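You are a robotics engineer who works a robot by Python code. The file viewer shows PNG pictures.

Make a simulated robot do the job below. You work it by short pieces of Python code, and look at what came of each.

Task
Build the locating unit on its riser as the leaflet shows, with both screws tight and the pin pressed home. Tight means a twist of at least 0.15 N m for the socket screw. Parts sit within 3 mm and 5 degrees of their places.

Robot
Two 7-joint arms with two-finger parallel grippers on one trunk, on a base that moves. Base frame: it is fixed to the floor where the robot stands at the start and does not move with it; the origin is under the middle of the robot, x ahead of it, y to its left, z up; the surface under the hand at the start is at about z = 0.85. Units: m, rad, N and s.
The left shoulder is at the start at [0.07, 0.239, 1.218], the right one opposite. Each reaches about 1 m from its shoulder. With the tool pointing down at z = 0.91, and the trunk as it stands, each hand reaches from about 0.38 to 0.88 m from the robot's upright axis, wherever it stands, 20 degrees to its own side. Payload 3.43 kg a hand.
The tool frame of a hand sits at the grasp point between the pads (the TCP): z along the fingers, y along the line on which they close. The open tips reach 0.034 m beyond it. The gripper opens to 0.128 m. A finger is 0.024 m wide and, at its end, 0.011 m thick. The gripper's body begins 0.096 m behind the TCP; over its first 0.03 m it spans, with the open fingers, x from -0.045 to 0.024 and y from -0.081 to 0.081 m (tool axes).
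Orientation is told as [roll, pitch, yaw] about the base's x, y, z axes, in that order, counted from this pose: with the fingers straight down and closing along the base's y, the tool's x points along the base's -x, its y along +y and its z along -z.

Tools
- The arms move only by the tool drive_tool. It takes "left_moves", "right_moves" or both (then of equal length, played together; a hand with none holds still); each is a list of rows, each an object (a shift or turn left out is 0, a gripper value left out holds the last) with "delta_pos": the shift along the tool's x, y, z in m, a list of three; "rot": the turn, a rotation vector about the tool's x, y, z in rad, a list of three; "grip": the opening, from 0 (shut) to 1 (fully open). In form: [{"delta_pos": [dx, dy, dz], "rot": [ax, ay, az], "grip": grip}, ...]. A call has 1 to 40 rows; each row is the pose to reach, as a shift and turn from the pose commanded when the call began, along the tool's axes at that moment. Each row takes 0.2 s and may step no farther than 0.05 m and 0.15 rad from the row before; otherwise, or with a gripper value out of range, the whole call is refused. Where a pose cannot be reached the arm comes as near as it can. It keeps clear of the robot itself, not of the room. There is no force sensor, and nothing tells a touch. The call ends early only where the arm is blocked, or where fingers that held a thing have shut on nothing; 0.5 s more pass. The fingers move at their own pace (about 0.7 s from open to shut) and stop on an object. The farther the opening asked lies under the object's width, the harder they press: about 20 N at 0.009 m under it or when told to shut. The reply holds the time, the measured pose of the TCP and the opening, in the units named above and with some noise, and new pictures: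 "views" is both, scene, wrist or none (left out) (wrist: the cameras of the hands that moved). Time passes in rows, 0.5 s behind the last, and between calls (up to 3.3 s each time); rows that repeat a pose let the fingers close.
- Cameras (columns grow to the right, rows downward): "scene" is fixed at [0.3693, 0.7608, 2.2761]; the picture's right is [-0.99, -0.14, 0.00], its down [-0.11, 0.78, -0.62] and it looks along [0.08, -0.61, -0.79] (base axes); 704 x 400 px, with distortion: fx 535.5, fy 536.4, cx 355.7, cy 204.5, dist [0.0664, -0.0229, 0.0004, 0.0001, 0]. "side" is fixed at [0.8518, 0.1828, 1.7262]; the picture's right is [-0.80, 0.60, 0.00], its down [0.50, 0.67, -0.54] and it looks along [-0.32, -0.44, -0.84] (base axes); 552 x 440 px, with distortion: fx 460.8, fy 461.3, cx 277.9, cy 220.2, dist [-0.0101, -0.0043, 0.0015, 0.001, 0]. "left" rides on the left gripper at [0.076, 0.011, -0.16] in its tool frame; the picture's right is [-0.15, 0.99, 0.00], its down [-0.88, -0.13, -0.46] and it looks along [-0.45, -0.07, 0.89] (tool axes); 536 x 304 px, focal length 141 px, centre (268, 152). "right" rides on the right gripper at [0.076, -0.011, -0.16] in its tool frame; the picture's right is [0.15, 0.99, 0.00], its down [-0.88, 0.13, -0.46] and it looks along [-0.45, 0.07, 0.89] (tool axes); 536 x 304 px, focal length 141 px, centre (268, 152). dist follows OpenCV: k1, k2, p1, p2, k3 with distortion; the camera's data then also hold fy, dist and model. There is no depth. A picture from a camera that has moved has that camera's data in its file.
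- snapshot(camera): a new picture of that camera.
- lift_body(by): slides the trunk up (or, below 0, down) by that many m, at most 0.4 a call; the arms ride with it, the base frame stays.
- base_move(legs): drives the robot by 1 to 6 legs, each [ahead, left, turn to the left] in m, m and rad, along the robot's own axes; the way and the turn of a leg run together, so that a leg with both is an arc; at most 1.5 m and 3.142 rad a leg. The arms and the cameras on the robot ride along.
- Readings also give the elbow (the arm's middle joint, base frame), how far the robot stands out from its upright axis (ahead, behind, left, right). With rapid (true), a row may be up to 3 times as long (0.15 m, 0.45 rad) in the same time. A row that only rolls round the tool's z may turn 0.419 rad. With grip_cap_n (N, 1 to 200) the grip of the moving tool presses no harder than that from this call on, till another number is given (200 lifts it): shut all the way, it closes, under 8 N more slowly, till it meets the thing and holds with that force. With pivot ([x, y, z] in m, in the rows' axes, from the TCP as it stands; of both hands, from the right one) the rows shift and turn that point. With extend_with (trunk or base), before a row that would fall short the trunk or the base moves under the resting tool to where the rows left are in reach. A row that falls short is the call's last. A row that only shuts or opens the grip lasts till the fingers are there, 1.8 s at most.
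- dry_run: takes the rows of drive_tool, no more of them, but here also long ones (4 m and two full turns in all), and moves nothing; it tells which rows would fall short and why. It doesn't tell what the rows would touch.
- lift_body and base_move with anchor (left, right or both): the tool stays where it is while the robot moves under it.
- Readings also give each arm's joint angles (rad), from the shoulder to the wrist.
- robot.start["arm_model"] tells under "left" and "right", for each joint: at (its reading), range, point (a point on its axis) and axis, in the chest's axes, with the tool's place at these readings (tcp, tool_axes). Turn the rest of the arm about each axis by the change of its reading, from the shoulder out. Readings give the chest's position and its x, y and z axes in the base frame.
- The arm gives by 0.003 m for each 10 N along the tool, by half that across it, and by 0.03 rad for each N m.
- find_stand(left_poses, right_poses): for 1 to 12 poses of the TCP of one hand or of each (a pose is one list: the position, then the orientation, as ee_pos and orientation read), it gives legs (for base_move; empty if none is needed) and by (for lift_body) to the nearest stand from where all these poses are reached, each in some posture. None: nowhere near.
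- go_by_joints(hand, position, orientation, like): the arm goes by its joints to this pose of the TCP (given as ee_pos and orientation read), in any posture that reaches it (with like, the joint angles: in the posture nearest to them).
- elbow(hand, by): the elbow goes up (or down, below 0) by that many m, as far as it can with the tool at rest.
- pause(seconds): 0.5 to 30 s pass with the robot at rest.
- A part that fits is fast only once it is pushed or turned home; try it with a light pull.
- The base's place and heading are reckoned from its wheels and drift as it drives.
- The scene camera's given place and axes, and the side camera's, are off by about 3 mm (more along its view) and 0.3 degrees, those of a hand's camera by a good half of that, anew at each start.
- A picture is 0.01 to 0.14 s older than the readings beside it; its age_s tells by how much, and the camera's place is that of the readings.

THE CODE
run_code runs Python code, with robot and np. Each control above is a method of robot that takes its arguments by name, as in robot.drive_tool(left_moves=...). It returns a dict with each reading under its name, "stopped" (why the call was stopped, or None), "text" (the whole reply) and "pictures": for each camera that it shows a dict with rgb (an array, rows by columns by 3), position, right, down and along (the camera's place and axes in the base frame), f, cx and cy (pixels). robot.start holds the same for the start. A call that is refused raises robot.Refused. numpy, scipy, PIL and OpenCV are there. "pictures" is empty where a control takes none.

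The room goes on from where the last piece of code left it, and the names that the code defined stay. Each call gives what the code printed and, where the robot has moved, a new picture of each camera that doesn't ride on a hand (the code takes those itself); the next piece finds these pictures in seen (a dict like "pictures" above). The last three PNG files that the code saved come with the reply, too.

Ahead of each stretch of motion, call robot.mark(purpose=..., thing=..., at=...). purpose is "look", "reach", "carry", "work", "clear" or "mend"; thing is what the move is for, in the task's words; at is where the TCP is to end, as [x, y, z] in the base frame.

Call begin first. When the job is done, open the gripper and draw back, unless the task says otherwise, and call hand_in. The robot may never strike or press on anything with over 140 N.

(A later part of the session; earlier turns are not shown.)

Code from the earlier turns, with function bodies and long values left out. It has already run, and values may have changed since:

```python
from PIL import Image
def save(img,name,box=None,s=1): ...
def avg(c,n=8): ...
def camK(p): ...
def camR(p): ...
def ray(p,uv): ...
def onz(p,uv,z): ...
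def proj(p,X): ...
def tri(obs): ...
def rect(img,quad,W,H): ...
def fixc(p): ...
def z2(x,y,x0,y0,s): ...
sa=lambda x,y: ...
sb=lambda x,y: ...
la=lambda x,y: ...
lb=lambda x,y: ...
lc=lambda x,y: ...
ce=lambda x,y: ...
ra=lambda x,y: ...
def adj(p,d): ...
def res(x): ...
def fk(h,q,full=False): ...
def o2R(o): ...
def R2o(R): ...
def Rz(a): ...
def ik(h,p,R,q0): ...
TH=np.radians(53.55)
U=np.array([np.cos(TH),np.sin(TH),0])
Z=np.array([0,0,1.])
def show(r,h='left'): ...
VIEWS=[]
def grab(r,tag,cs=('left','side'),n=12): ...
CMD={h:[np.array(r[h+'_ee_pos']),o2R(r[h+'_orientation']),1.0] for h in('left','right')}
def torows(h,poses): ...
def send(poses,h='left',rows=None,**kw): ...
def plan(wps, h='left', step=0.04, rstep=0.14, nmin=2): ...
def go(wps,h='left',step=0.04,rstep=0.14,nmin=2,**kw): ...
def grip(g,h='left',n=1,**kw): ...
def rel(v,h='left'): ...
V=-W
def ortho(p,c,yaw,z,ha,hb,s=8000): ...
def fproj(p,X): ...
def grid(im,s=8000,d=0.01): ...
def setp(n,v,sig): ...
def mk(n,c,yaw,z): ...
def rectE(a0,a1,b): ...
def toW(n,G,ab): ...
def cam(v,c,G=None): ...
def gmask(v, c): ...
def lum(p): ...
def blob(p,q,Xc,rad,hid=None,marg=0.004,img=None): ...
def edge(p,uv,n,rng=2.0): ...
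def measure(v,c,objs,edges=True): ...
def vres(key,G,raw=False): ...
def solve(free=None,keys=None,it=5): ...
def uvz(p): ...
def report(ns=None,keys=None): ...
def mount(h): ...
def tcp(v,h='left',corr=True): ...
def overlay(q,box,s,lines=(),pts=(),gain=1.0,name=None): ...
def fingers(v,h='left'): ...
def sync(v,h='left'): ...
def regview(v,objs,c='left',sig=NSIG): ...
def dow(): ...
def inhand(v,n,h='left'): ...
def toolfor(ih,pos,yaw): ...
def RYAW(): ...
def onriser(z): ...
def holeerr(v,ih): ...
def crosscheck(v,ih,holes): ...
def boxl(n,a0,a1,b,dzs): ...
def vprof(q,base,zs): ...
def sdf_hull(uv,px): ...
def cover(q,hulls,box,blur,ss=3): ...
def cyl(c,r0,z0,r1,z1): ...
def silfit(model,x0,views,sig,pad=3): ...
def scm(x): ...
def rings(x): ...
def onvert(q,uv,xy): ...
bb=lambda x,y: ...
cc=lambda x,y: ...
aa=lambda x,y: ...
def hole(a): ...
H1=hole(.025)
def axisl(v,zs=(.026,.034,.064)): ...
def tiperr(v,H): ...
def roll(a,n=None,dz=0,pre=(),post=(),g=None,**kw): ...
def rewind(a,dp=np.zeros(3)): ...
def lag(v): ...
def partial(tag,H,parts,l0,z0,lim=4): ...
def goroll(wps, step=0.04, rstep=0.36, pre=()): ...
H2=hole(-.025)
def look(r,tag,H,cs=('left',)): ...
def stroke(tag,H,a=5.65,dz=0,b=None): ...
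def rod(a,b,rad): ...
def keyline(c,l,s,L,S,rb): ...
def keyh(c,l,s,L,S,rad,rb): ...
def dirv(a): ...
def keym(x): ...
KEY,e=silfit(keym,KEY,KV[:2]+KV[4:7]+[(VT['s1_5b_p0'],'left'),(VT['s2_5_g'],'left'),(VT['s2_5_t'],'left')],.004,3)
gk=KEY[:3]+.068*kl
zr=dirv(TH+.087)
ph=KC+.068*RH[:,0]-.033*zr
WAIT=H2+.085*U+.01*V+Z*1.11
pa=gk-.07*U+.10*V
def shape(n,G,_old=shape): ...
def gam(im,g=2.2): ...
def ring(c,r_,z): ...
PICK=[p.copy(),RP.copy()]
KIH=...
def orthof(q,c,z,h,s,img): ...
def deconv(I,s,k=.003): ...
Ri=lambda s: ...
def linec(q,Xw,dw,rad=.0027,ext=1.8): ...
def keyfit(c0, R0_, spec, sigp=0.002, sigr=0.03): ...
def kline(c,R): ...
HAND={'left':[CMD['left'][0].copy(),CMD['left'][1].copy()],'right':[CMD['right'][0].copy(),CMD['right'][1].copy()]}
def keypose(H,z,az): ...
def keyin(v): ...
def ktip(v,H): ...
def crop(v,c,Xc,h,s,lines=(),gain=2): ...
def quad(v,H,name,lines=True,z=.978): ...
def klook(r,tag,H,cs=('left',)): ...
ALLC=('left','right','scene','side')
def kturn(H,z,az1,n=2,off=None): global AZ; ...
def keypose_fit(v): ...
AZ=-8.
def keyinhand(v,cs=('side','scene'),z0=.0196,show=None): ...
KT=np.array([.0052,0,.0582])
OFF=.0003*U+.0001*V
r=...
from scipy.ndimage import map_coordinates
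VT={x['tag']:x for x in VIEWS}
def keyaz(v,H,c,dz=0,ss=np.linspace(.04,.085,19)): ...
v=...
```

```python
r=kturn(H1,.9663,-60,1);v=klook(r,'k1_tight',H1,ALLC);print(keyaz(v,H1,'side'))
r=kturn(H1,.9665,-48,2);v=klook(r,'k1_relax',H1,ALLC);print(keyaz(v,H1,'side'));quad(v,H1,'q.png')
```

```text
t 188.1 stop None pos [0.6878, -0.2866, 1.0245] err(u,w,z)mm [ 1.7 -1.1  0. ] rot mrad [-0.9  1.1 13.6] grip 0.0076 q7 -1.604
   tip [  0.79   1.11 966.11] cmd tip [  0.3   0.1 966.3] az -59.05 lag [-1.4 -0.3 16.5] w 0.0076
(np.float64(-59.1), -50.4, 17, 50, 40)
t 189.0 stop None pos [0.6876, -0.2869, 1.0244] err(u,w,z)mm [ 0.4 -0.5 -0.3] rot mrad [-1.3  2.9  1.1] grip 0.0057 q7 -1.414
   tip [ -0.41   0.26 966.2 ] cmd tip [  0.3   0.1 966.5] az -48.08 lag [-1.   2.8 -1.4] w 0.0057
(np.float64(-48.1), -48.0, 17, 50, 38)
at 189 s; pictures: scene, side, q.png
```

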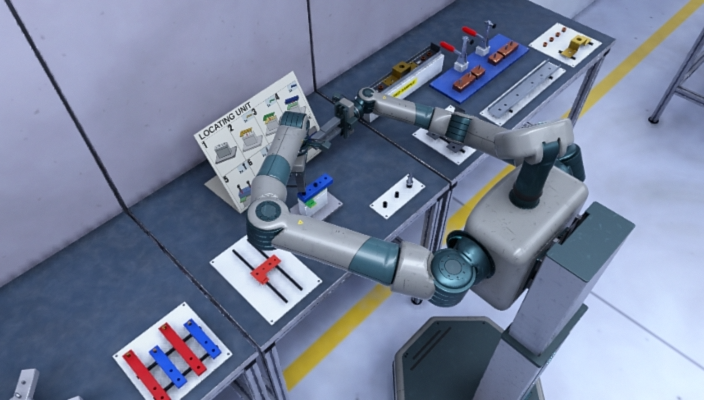

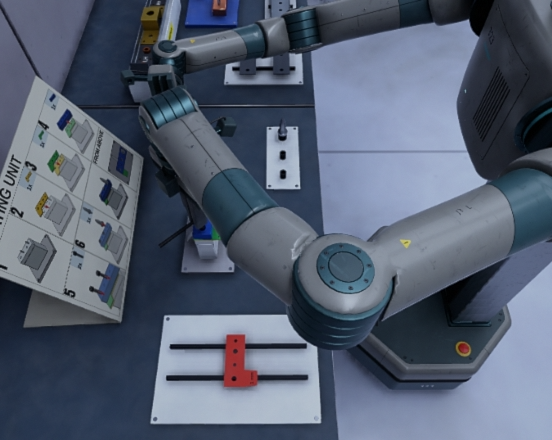

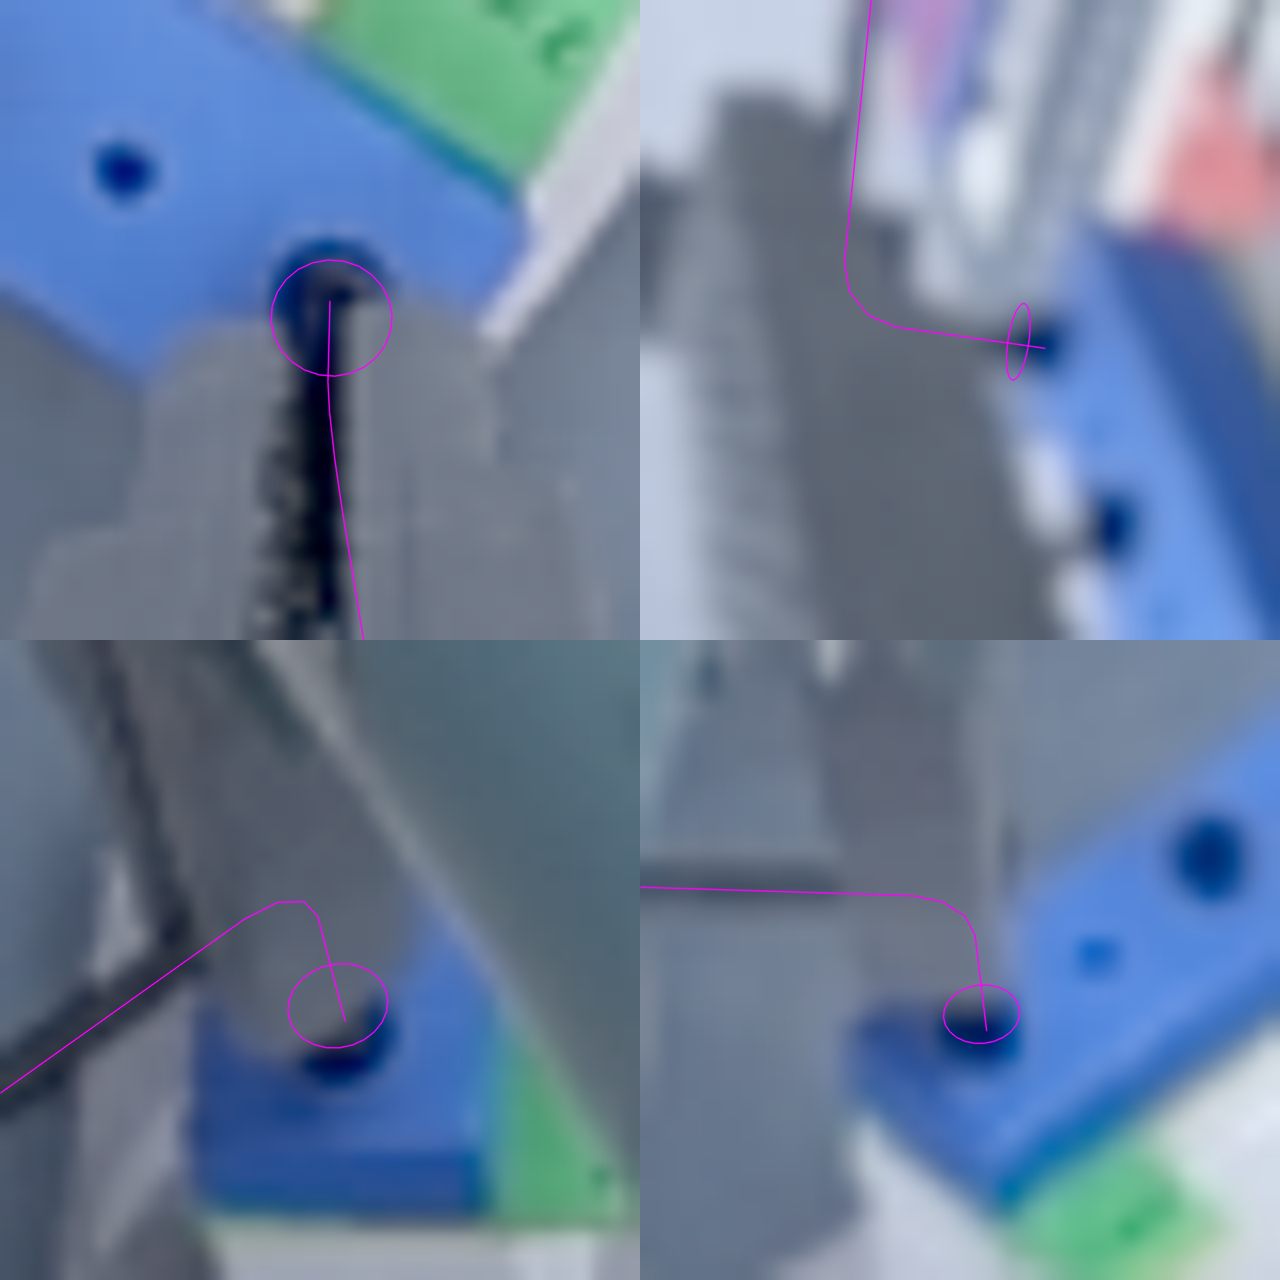

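```python
r=kturn(H1,.9668,-44,1);v=klook(r,'k1_relax2',H1,ALLC);print(keyaz(v,H1,'side'))
if v['lag'][2]>-9:
    r=kturn(H1,.9688,-44,1);v=klook(r,'k1_lift',H1,ALLC);print(keyaz(v,H1,'side'))
quad(v,H1,'q.png')
```

```text
t 189.6 stop None pos [0.6875, -0.2865, 1.0243] err(u,w,z)mm [ 0.5 -0.5 -0.7] rot mrad [-1.  -0.2  5.3] grip 0.0056 q7 -1.333
   tip [ -0.16   0.35 966.43] cmd tip [  0.3   0.1 966.8] az -43.77 lag [-2.5 -2.   4.1] w 0.0056
(np.float64(-43.8), -43.4, 18, 50, 46)
t 190.1 stop None pos [0.6881, -0.2877, 1.0267] err(u,w,z)mm [-0.2  0.7 -0.3] rot mrad [-2.3  1.6  4.3] grip 0.0056 q7 -1.337
   tip [ -0.25   0.29 967.93] cmd tip [  0.3   0.1 968.8] az -43.75 lag [-2.4  1.1  4.4] w 0.0056
(np.float64(-43.7), -43.6, 17, 50, 45)
at 190 s; pictures: scene, side, q.png
```

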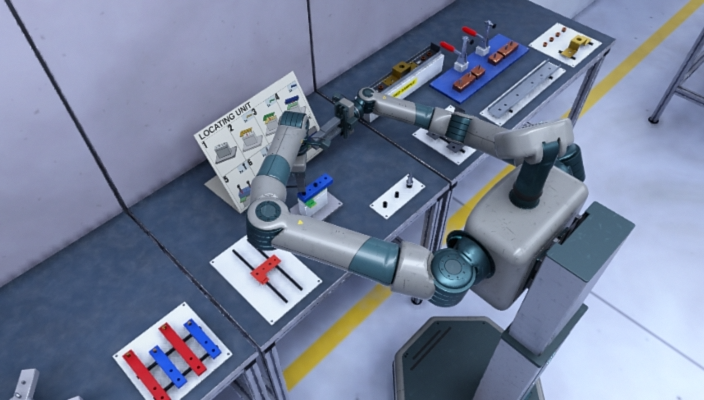

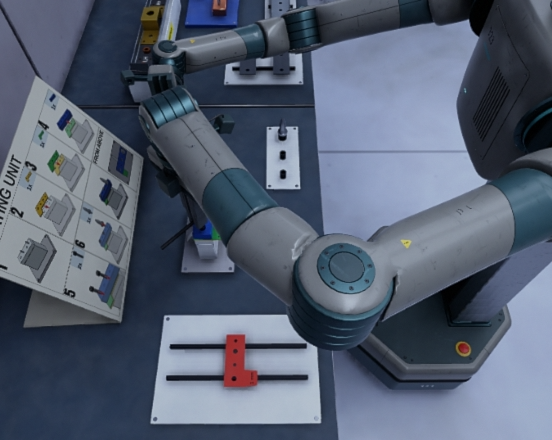

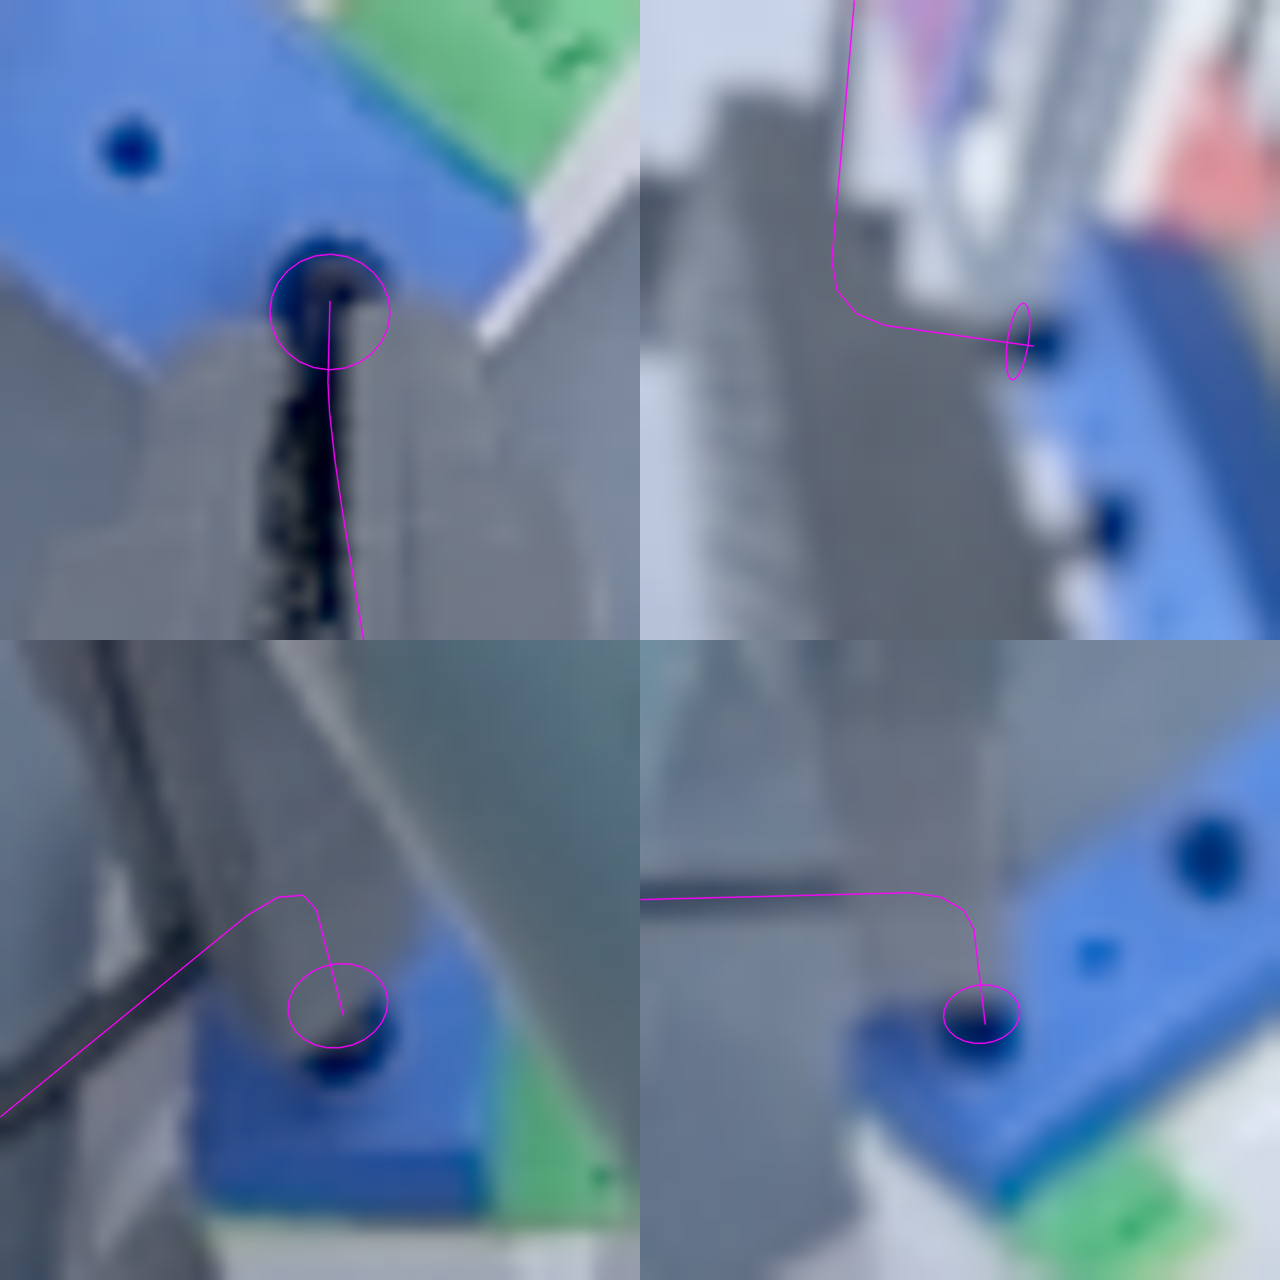

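```python
robot.mark(purpose='clear',thing='hex key',at=[float(x) for x in keypose(H1+OFF,.975,-44)[0]])
r=send([(*keypose(H1+OFF,.9715,-44),0.),(*keypose(H1+OFF,.975,-44),0.)]);v=klook(r,'k1_out',H1,ALLC);print(keyaz(v,H1,'side'))
quad(v,H1,'q.png')
def keyend(v,name,others=()):
    ims=[]
    for vv in (v,*others):
        t,R=tcp(vv);c=t+R@(KT-[0,0,KEY[5]])-R[:,0]*.04
        ims.append(np.hstack([crop(vv,cc,c,h,s,[keyin(vv)]) for cc,h,s in(('right',50,6),('side',30,10),('scene',25,12))]))
    Image.fromarray(np.vstack(ims)).save(name)
VT={x['tag']:x for x in VIEWS}
keyend(v,'k.png',[VT['k1_s']])
```

```text
t 190.8 stop None pos [0.6885, -0.2858, 1.0339] err(u,w,z)mm [ 1.6 -0.2  0.7] rot mrad [-1.3 -4.3  4.3] grip 0.0056 q7 -1.337
   tip [  0.63  -0.3  974.72] cmd tip [  0.3   0.1 975. ] az -43.72 lag [-2.  -3.6  4.9] w 0.0056
(np.float64(-43.7), -43.5, 18, 50, 40)
at 191 s; pictures: scene, side, q.png, k.png
```

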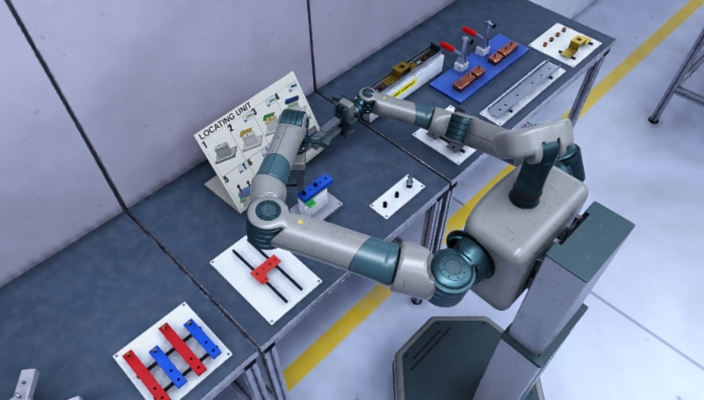

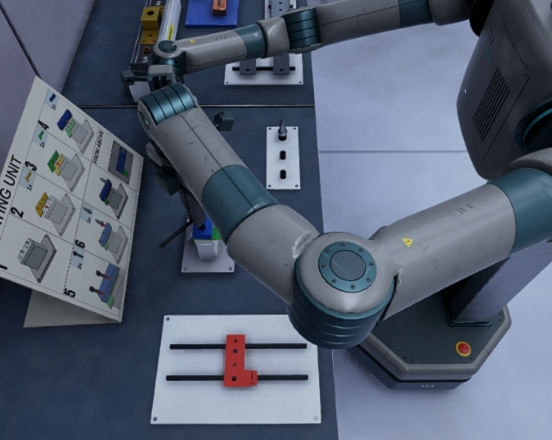

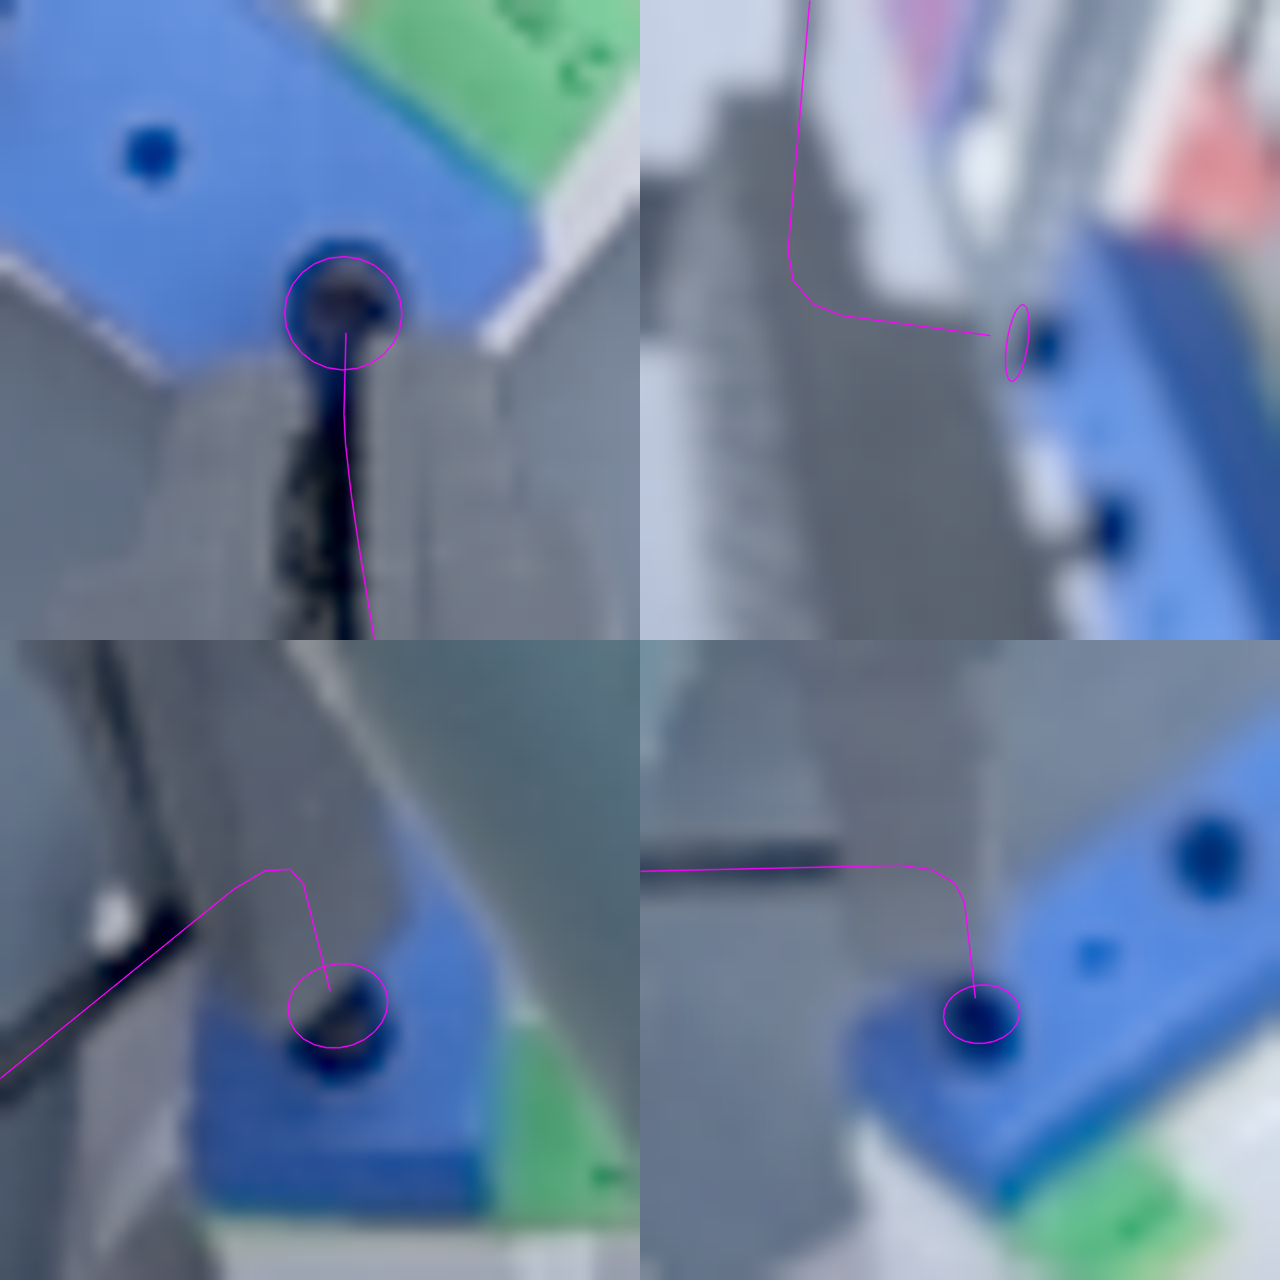

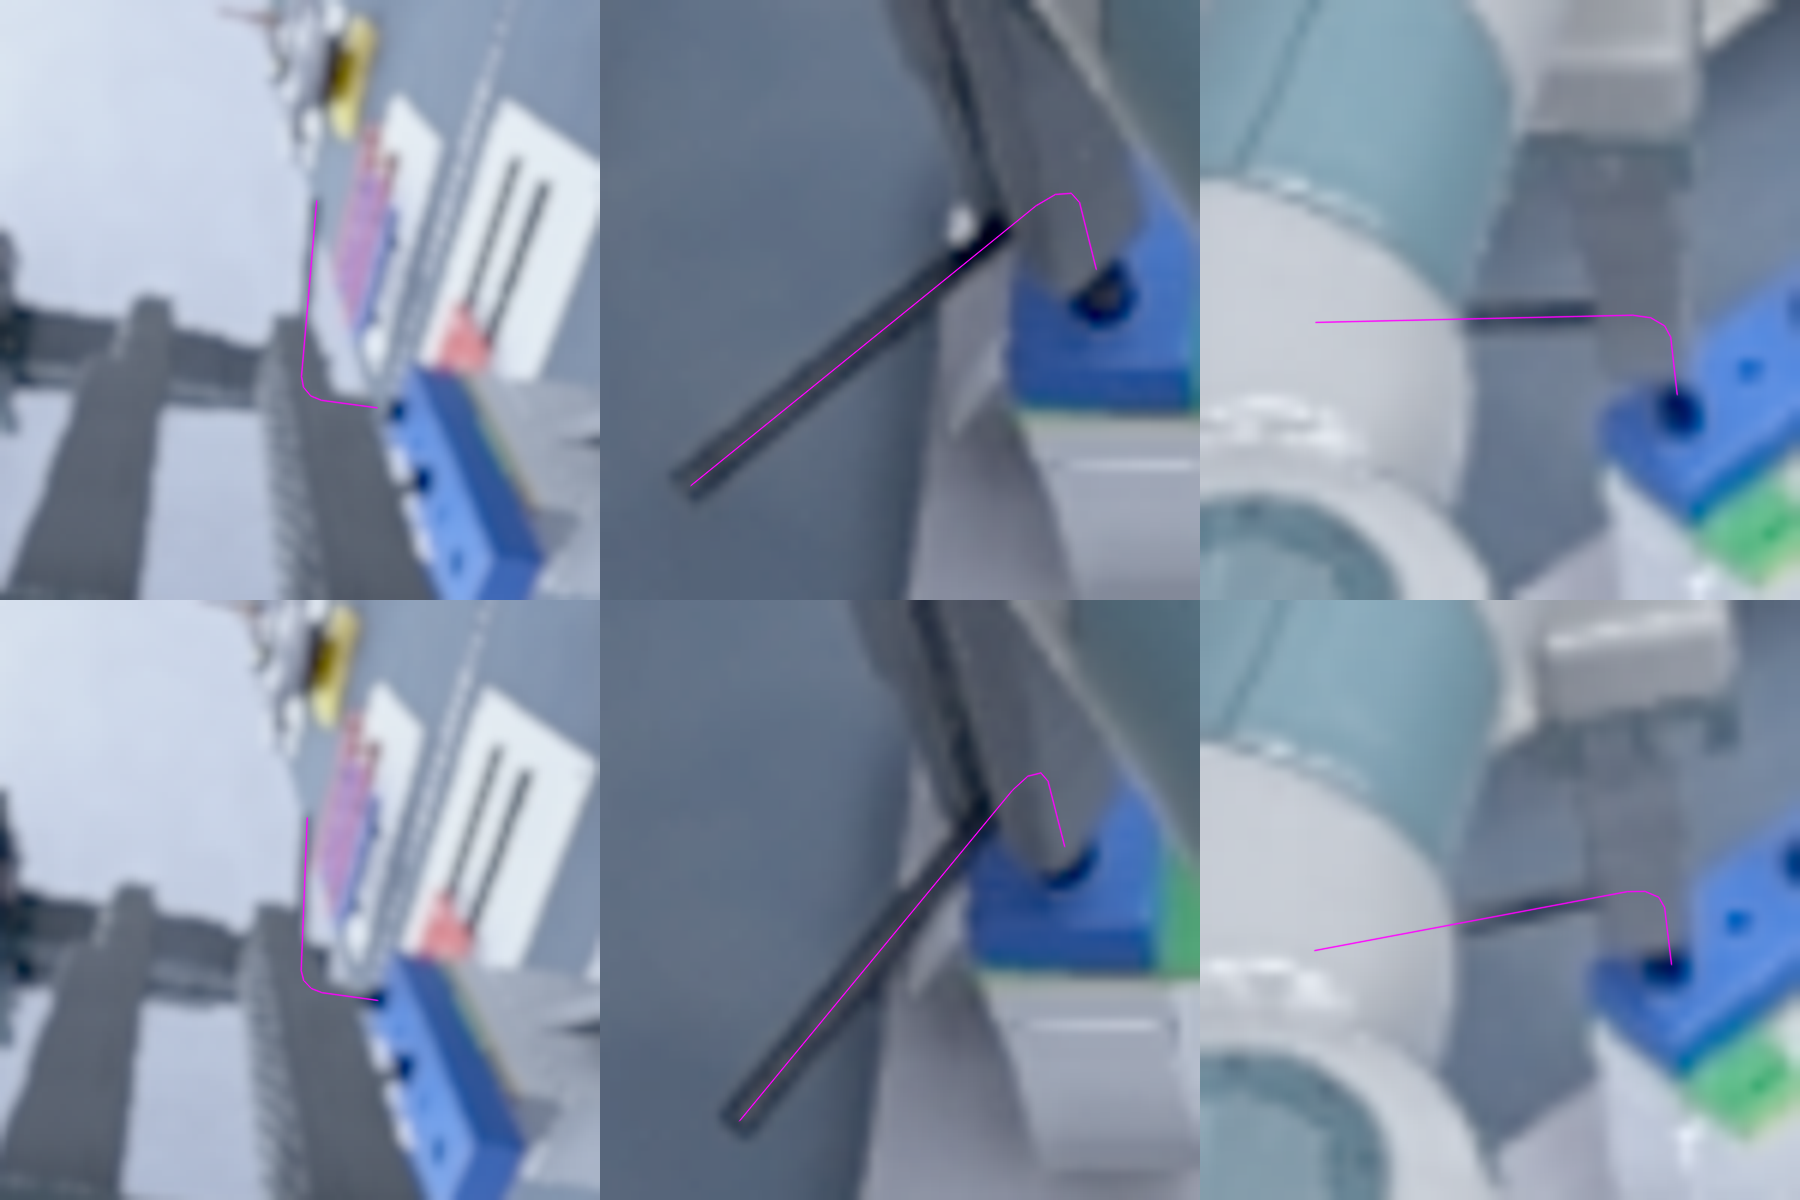

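```python
robot.mark(purpose='work',thing='second screw',at=[float(x) for x in keypose(H2+OFF,.9665,-58)[0]])
a=keypose(H1-.012*U,.979,-44);b=keypose(H2+.005*U,.978,-43);c=keypose(H2,.9718,-43)
r=go([(a[0],a[1],0.),(b[0],b[1],0.),(c[0],c[1],0.)],step=.02);AZ=-43.
v=klook(r,'k2b_mouth',H2,ALLC);quad(v,H2,'q.png')
```

```text
t 192.2 stop None pos [0.6583, -0.3283, 1.0304] err(u,w,z)mm [-0.6  1.1  0.4] rot mrad [ 2.   0.4 -1.1] grip 0.0056 q7 -1.26
   tip [ -0.65   0.02 971.51] cmd tip [  0.    0.  971.8] az -43.04 lag [ 1.3 -1.  -0.6] w 0.0056
at 192 s; pictures: scene, side, q.png
```

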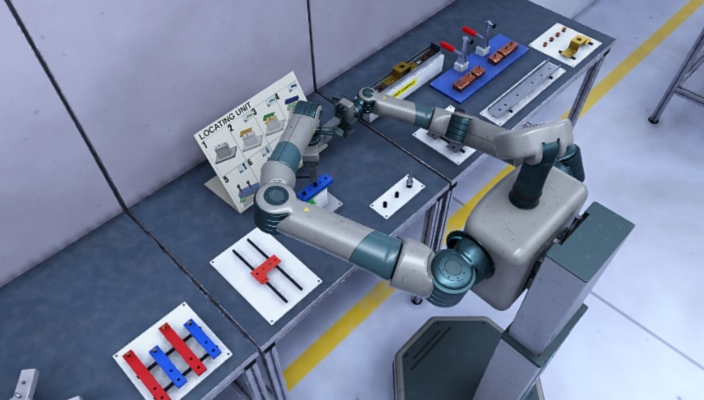

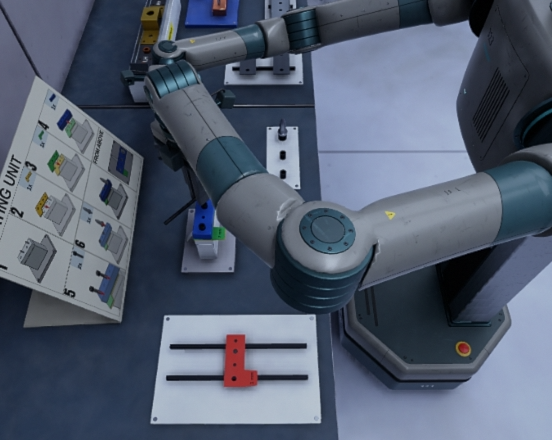

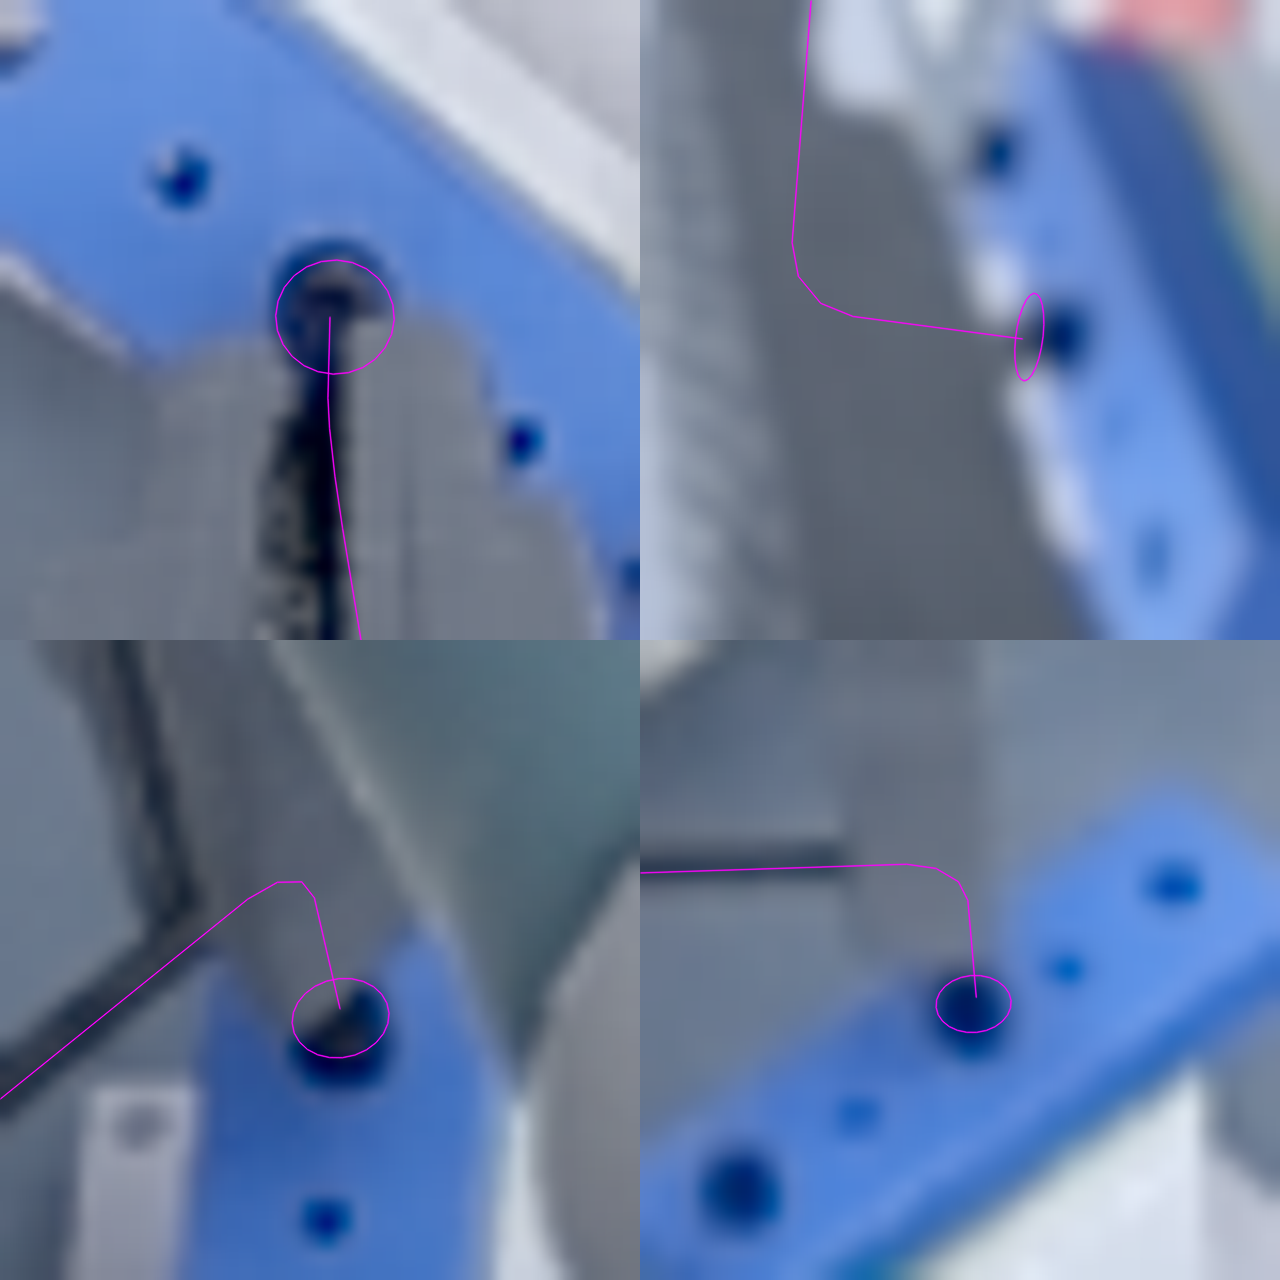

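```python
OFF=.0004*U+.0001*V
r=send([(*keypose(H2+OFF,.9695,-43),0.),(*keypose(H2+OFF,.9668,-43),0.)])
v=klook(r,'k2b_in',H2,ALLC);quad(v,H2,'q.png')
```

```text
t 193.0 stop None pos [0.6577, -0.3267, 1.024] err(u,w,z)mm [-0.1 -0.2 -1. ] rot mrad [ 1.6  2.3 -3.1] grip 0.0056 q7 -1.264
   tip [ -0.37   0.21 965.88] cmd tip [  0.4   0.1 966.8] az -43.07 lag [ 0.9  1.7 -1.2] w 0.0056
at 193 s; pictures: scene, side, q.png
```

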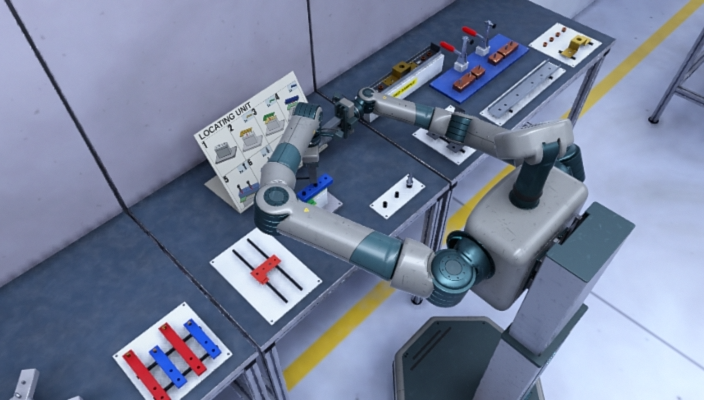

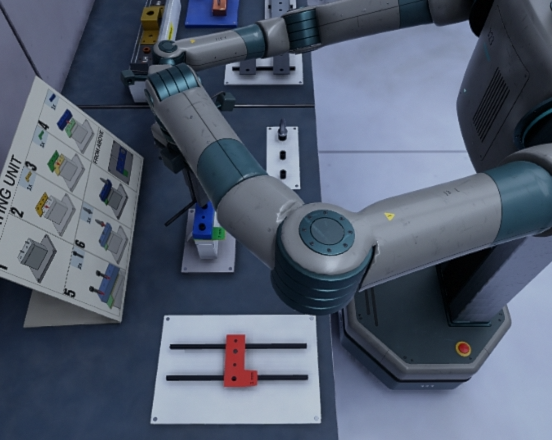

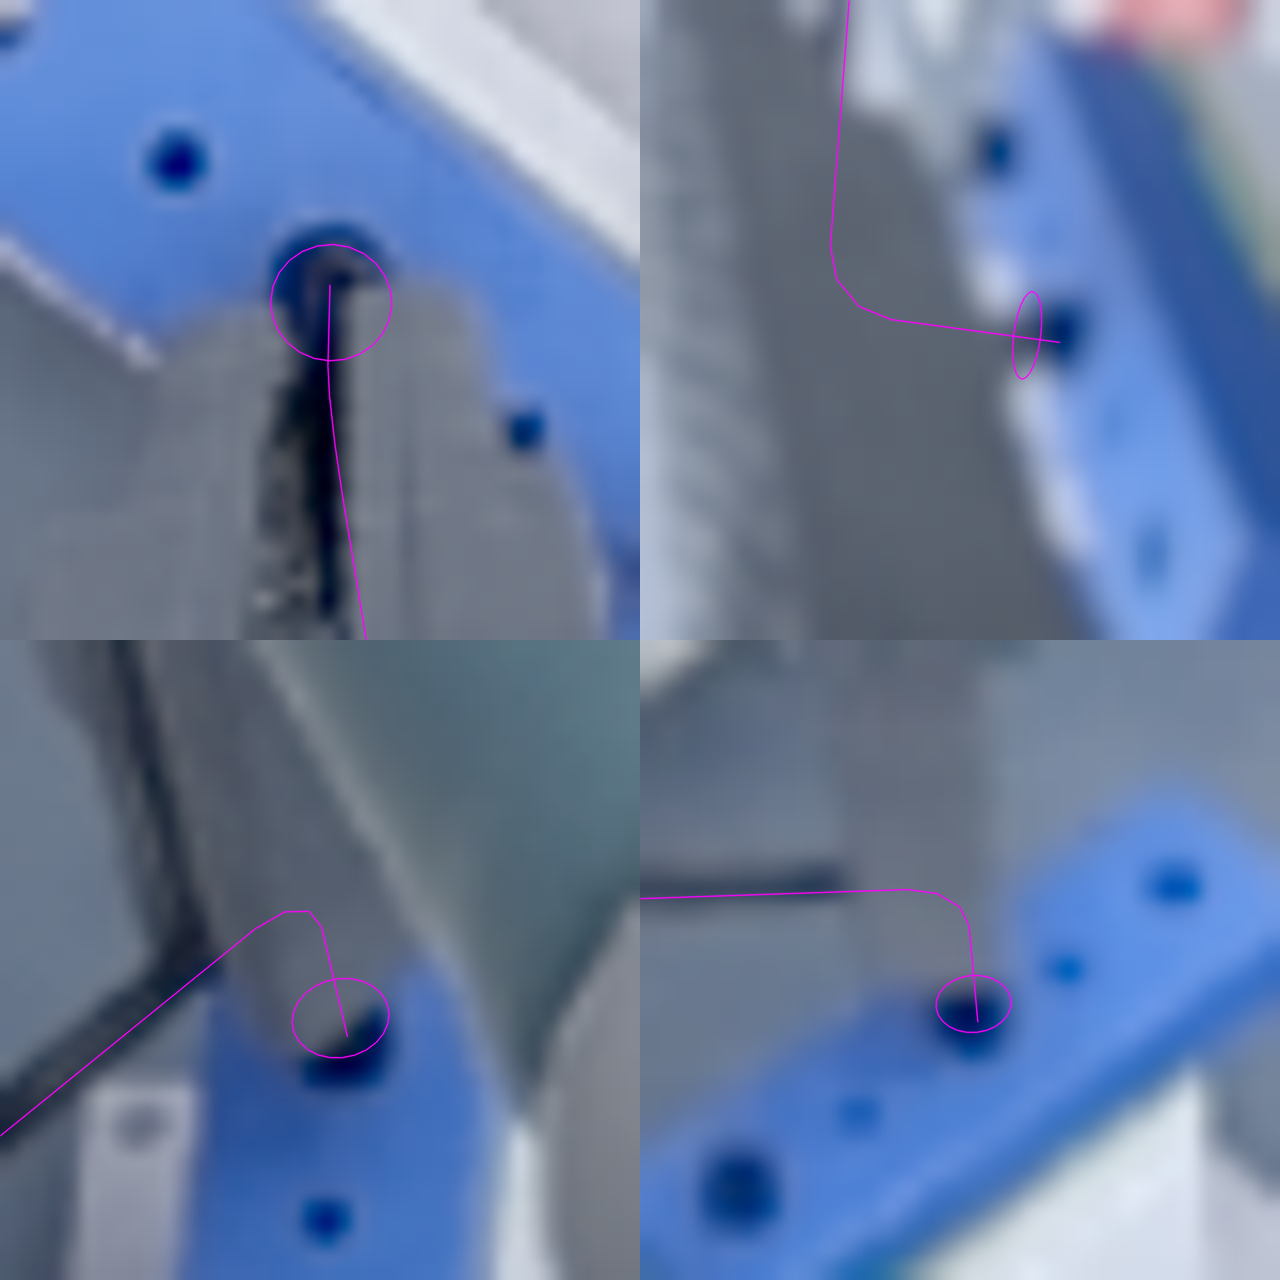

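```python
r=kturn(H2,.9664,-57,3);v=klook(r,'k2b_t',H2,ALLC);print(keyaz(v,H2,'side'))
if r['left_grip_width']<.0068:
    r=kturn(H2,.9664,-62,1);v=klook(r,'k2b_t2',H2,ALLC);print(keyaz(v,H2,'side'))
quad(v,H2,'q.png')
```

```text
t 194.1 stop None pos [0.6581, -0.3272, 1.0239] err(u,w,z)mm [ 0.7 -0.4 -0.7] rot mrad [-2.8  3.2 16.2] grip 0.0065 q7 -1.491
   tip [  0.14   0.24 965.75] cmd tip [  0.4   0.1 966.4] az -56.03 lag [-2.3  2.  17. ] w 0.0065
(np.float64(-56.0), -51.6, 18, 54, 47)
t 194.7 stop None pos [0.6579, -0.327, 1.0239] err(u,w,z)mm [ 1.1 -0.9 -0.7] rot mrad [-2.4  4.4 14.5] grip 0.0078 q7 -1.578
   tip [  0.23   0.82 965.82] cmd tip [  0.4   0.1 966.4] az -61.08 lag [-2.8  3.5 16.1] w 0.0078
(np.float64(-61.1), -52.6, 17, 53, 48)
at 195 s; pictures: scene, side, q.png
```

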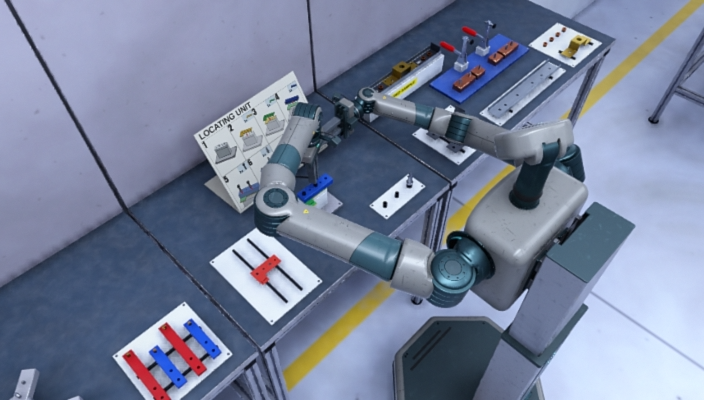

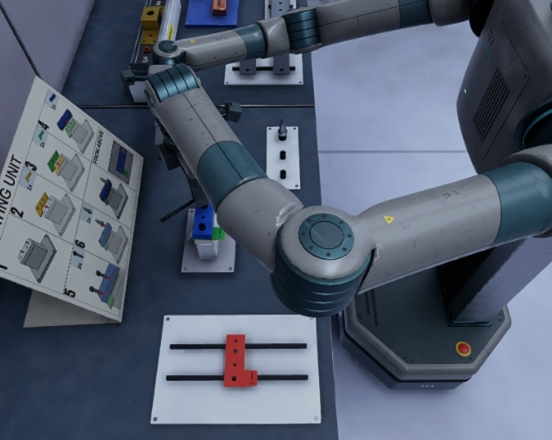

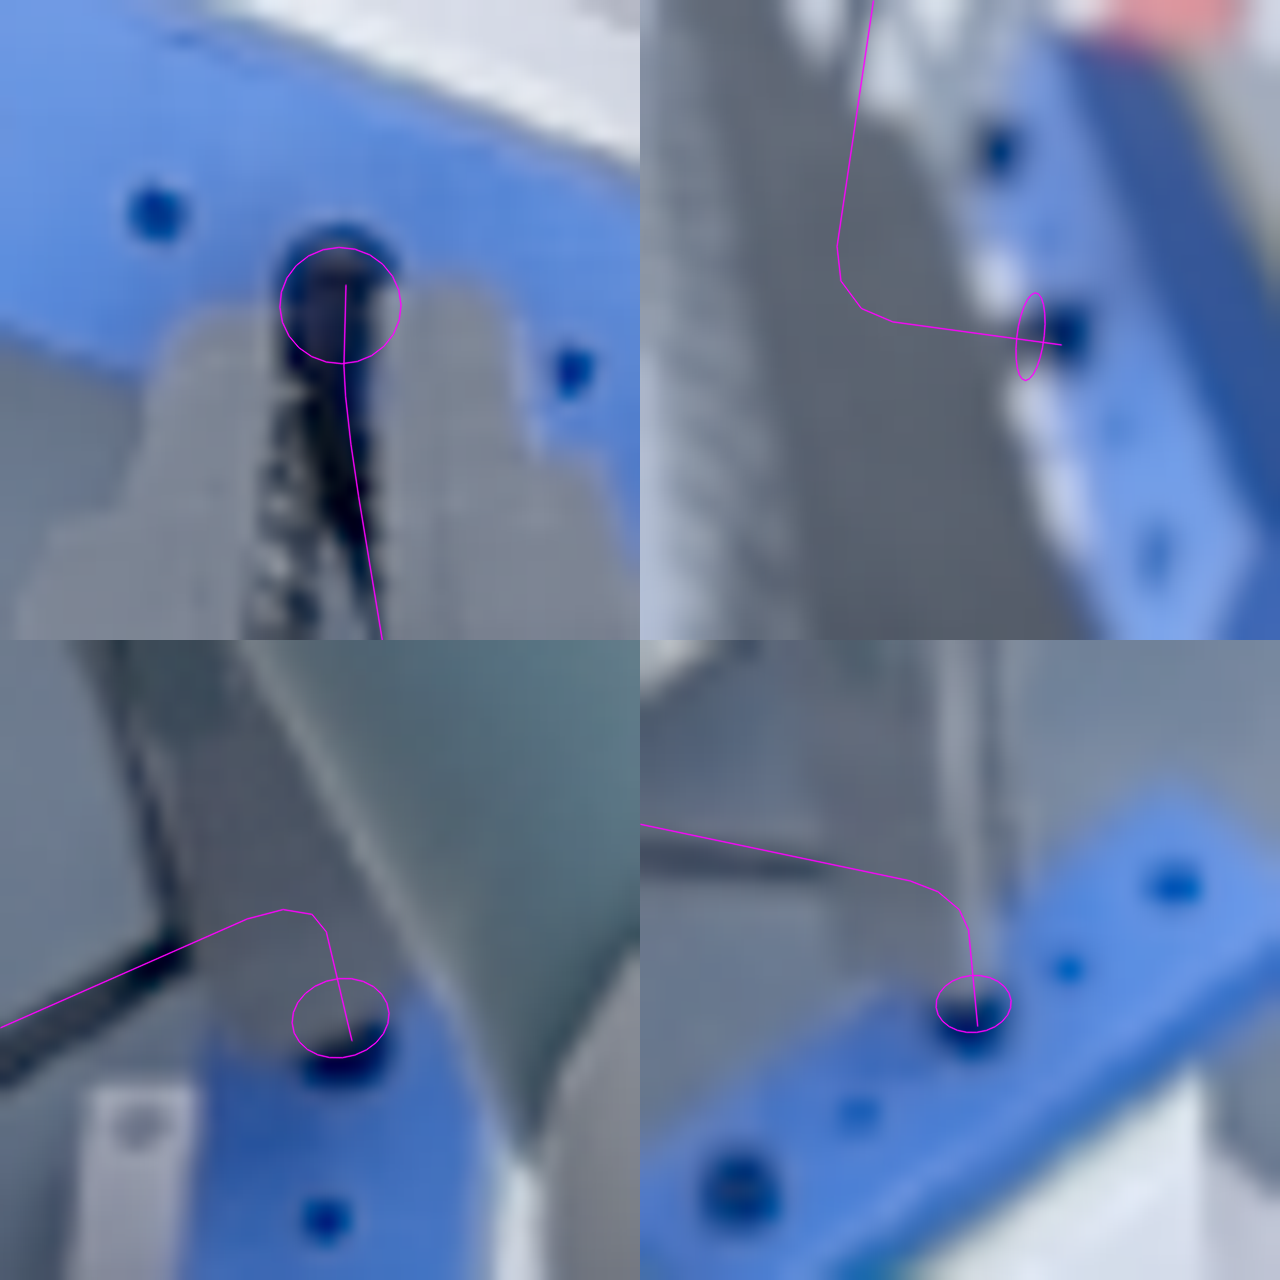

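```python
robot.mark(purpose='clear',thing='hex key',at=[float(x) for x in keypose(H2+OFF,.975,-45)[0]])
ps=[(*keypose(H2+OFF,z,a),0.) for z,a in((.9665,-56),(.9666,-50),(.9668,-45.5),(.9672,-45),(.9688,-45),(.9715,-45),(.975,-45))];AZ=-45.
r=send(ps);v=klook(r,'k2b_out',H2,ALLC);print(keyaz(v,H2,'side'))
VT={x['tag']:x for x in VIEWS}
keyend(v,'k.png',[VT['k1_out']])
print({k:(uvz(x[0]),np.round(np.degrees(R2o(x[1])),2)) for k,x in HAND.items()},uvz(ph),uvz(CMD['right'][0]),uvz(zr),KIH,uvz(PICK[0]),np.degrees(R2o(PICK[1])),gk,uvz(WAIT) if np.ndim(WAIT)==1 else WAIT,uvz(pa))
```

```text
t 196.4 stop None pos [0.6585, -0.326, 1.0321] err(u,w,z)mm [ 1.1 -0.1 -1.1] rot mrad [-1.6  3.8  0.8] grip 0.0057 q7 -1.297
   tip [  0.4    0.17 974.18] cmd tip [  0.4   0.1 975. ] az -44.9 lag [-1.1  3.   1.7] w 0.0057
(np.float64(-44.9), -44.7, 14, 54, 52)
{'left': (array([ 119.82, -725.9 , 1071.68]), array([ -0.48,   0.15, -32.  ])), 'right': (array([  96.88, -790.49, 1055.  ]), array([-90.  ,   0.  , 148.53]))} [  96.88 -790.49 1055.  ] [  27.15 -796.57 1055.  ] [996.22  86.89   0.  ] [[ 0.0233 -0.0003  0.0324]
 [-0.0583 -0.0006  0.0326]
 [-0.0628  0.0006  0.0326]
 [-0.0662  0.0039  0.0326]
 [-0.0674  0.0085  0.0326]
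 [-0.0675  0.032   0.0326]] [  -1.57 -812.14  883.4 ] [   0.        0.     -148.4053] [ 0.6523 -0.4838  0.8832] [ 208.85 -709.88 1110.  ] [ -71.57 -712.14 1140.  ]
at 196 s; pictures: scene, side, k.png
```

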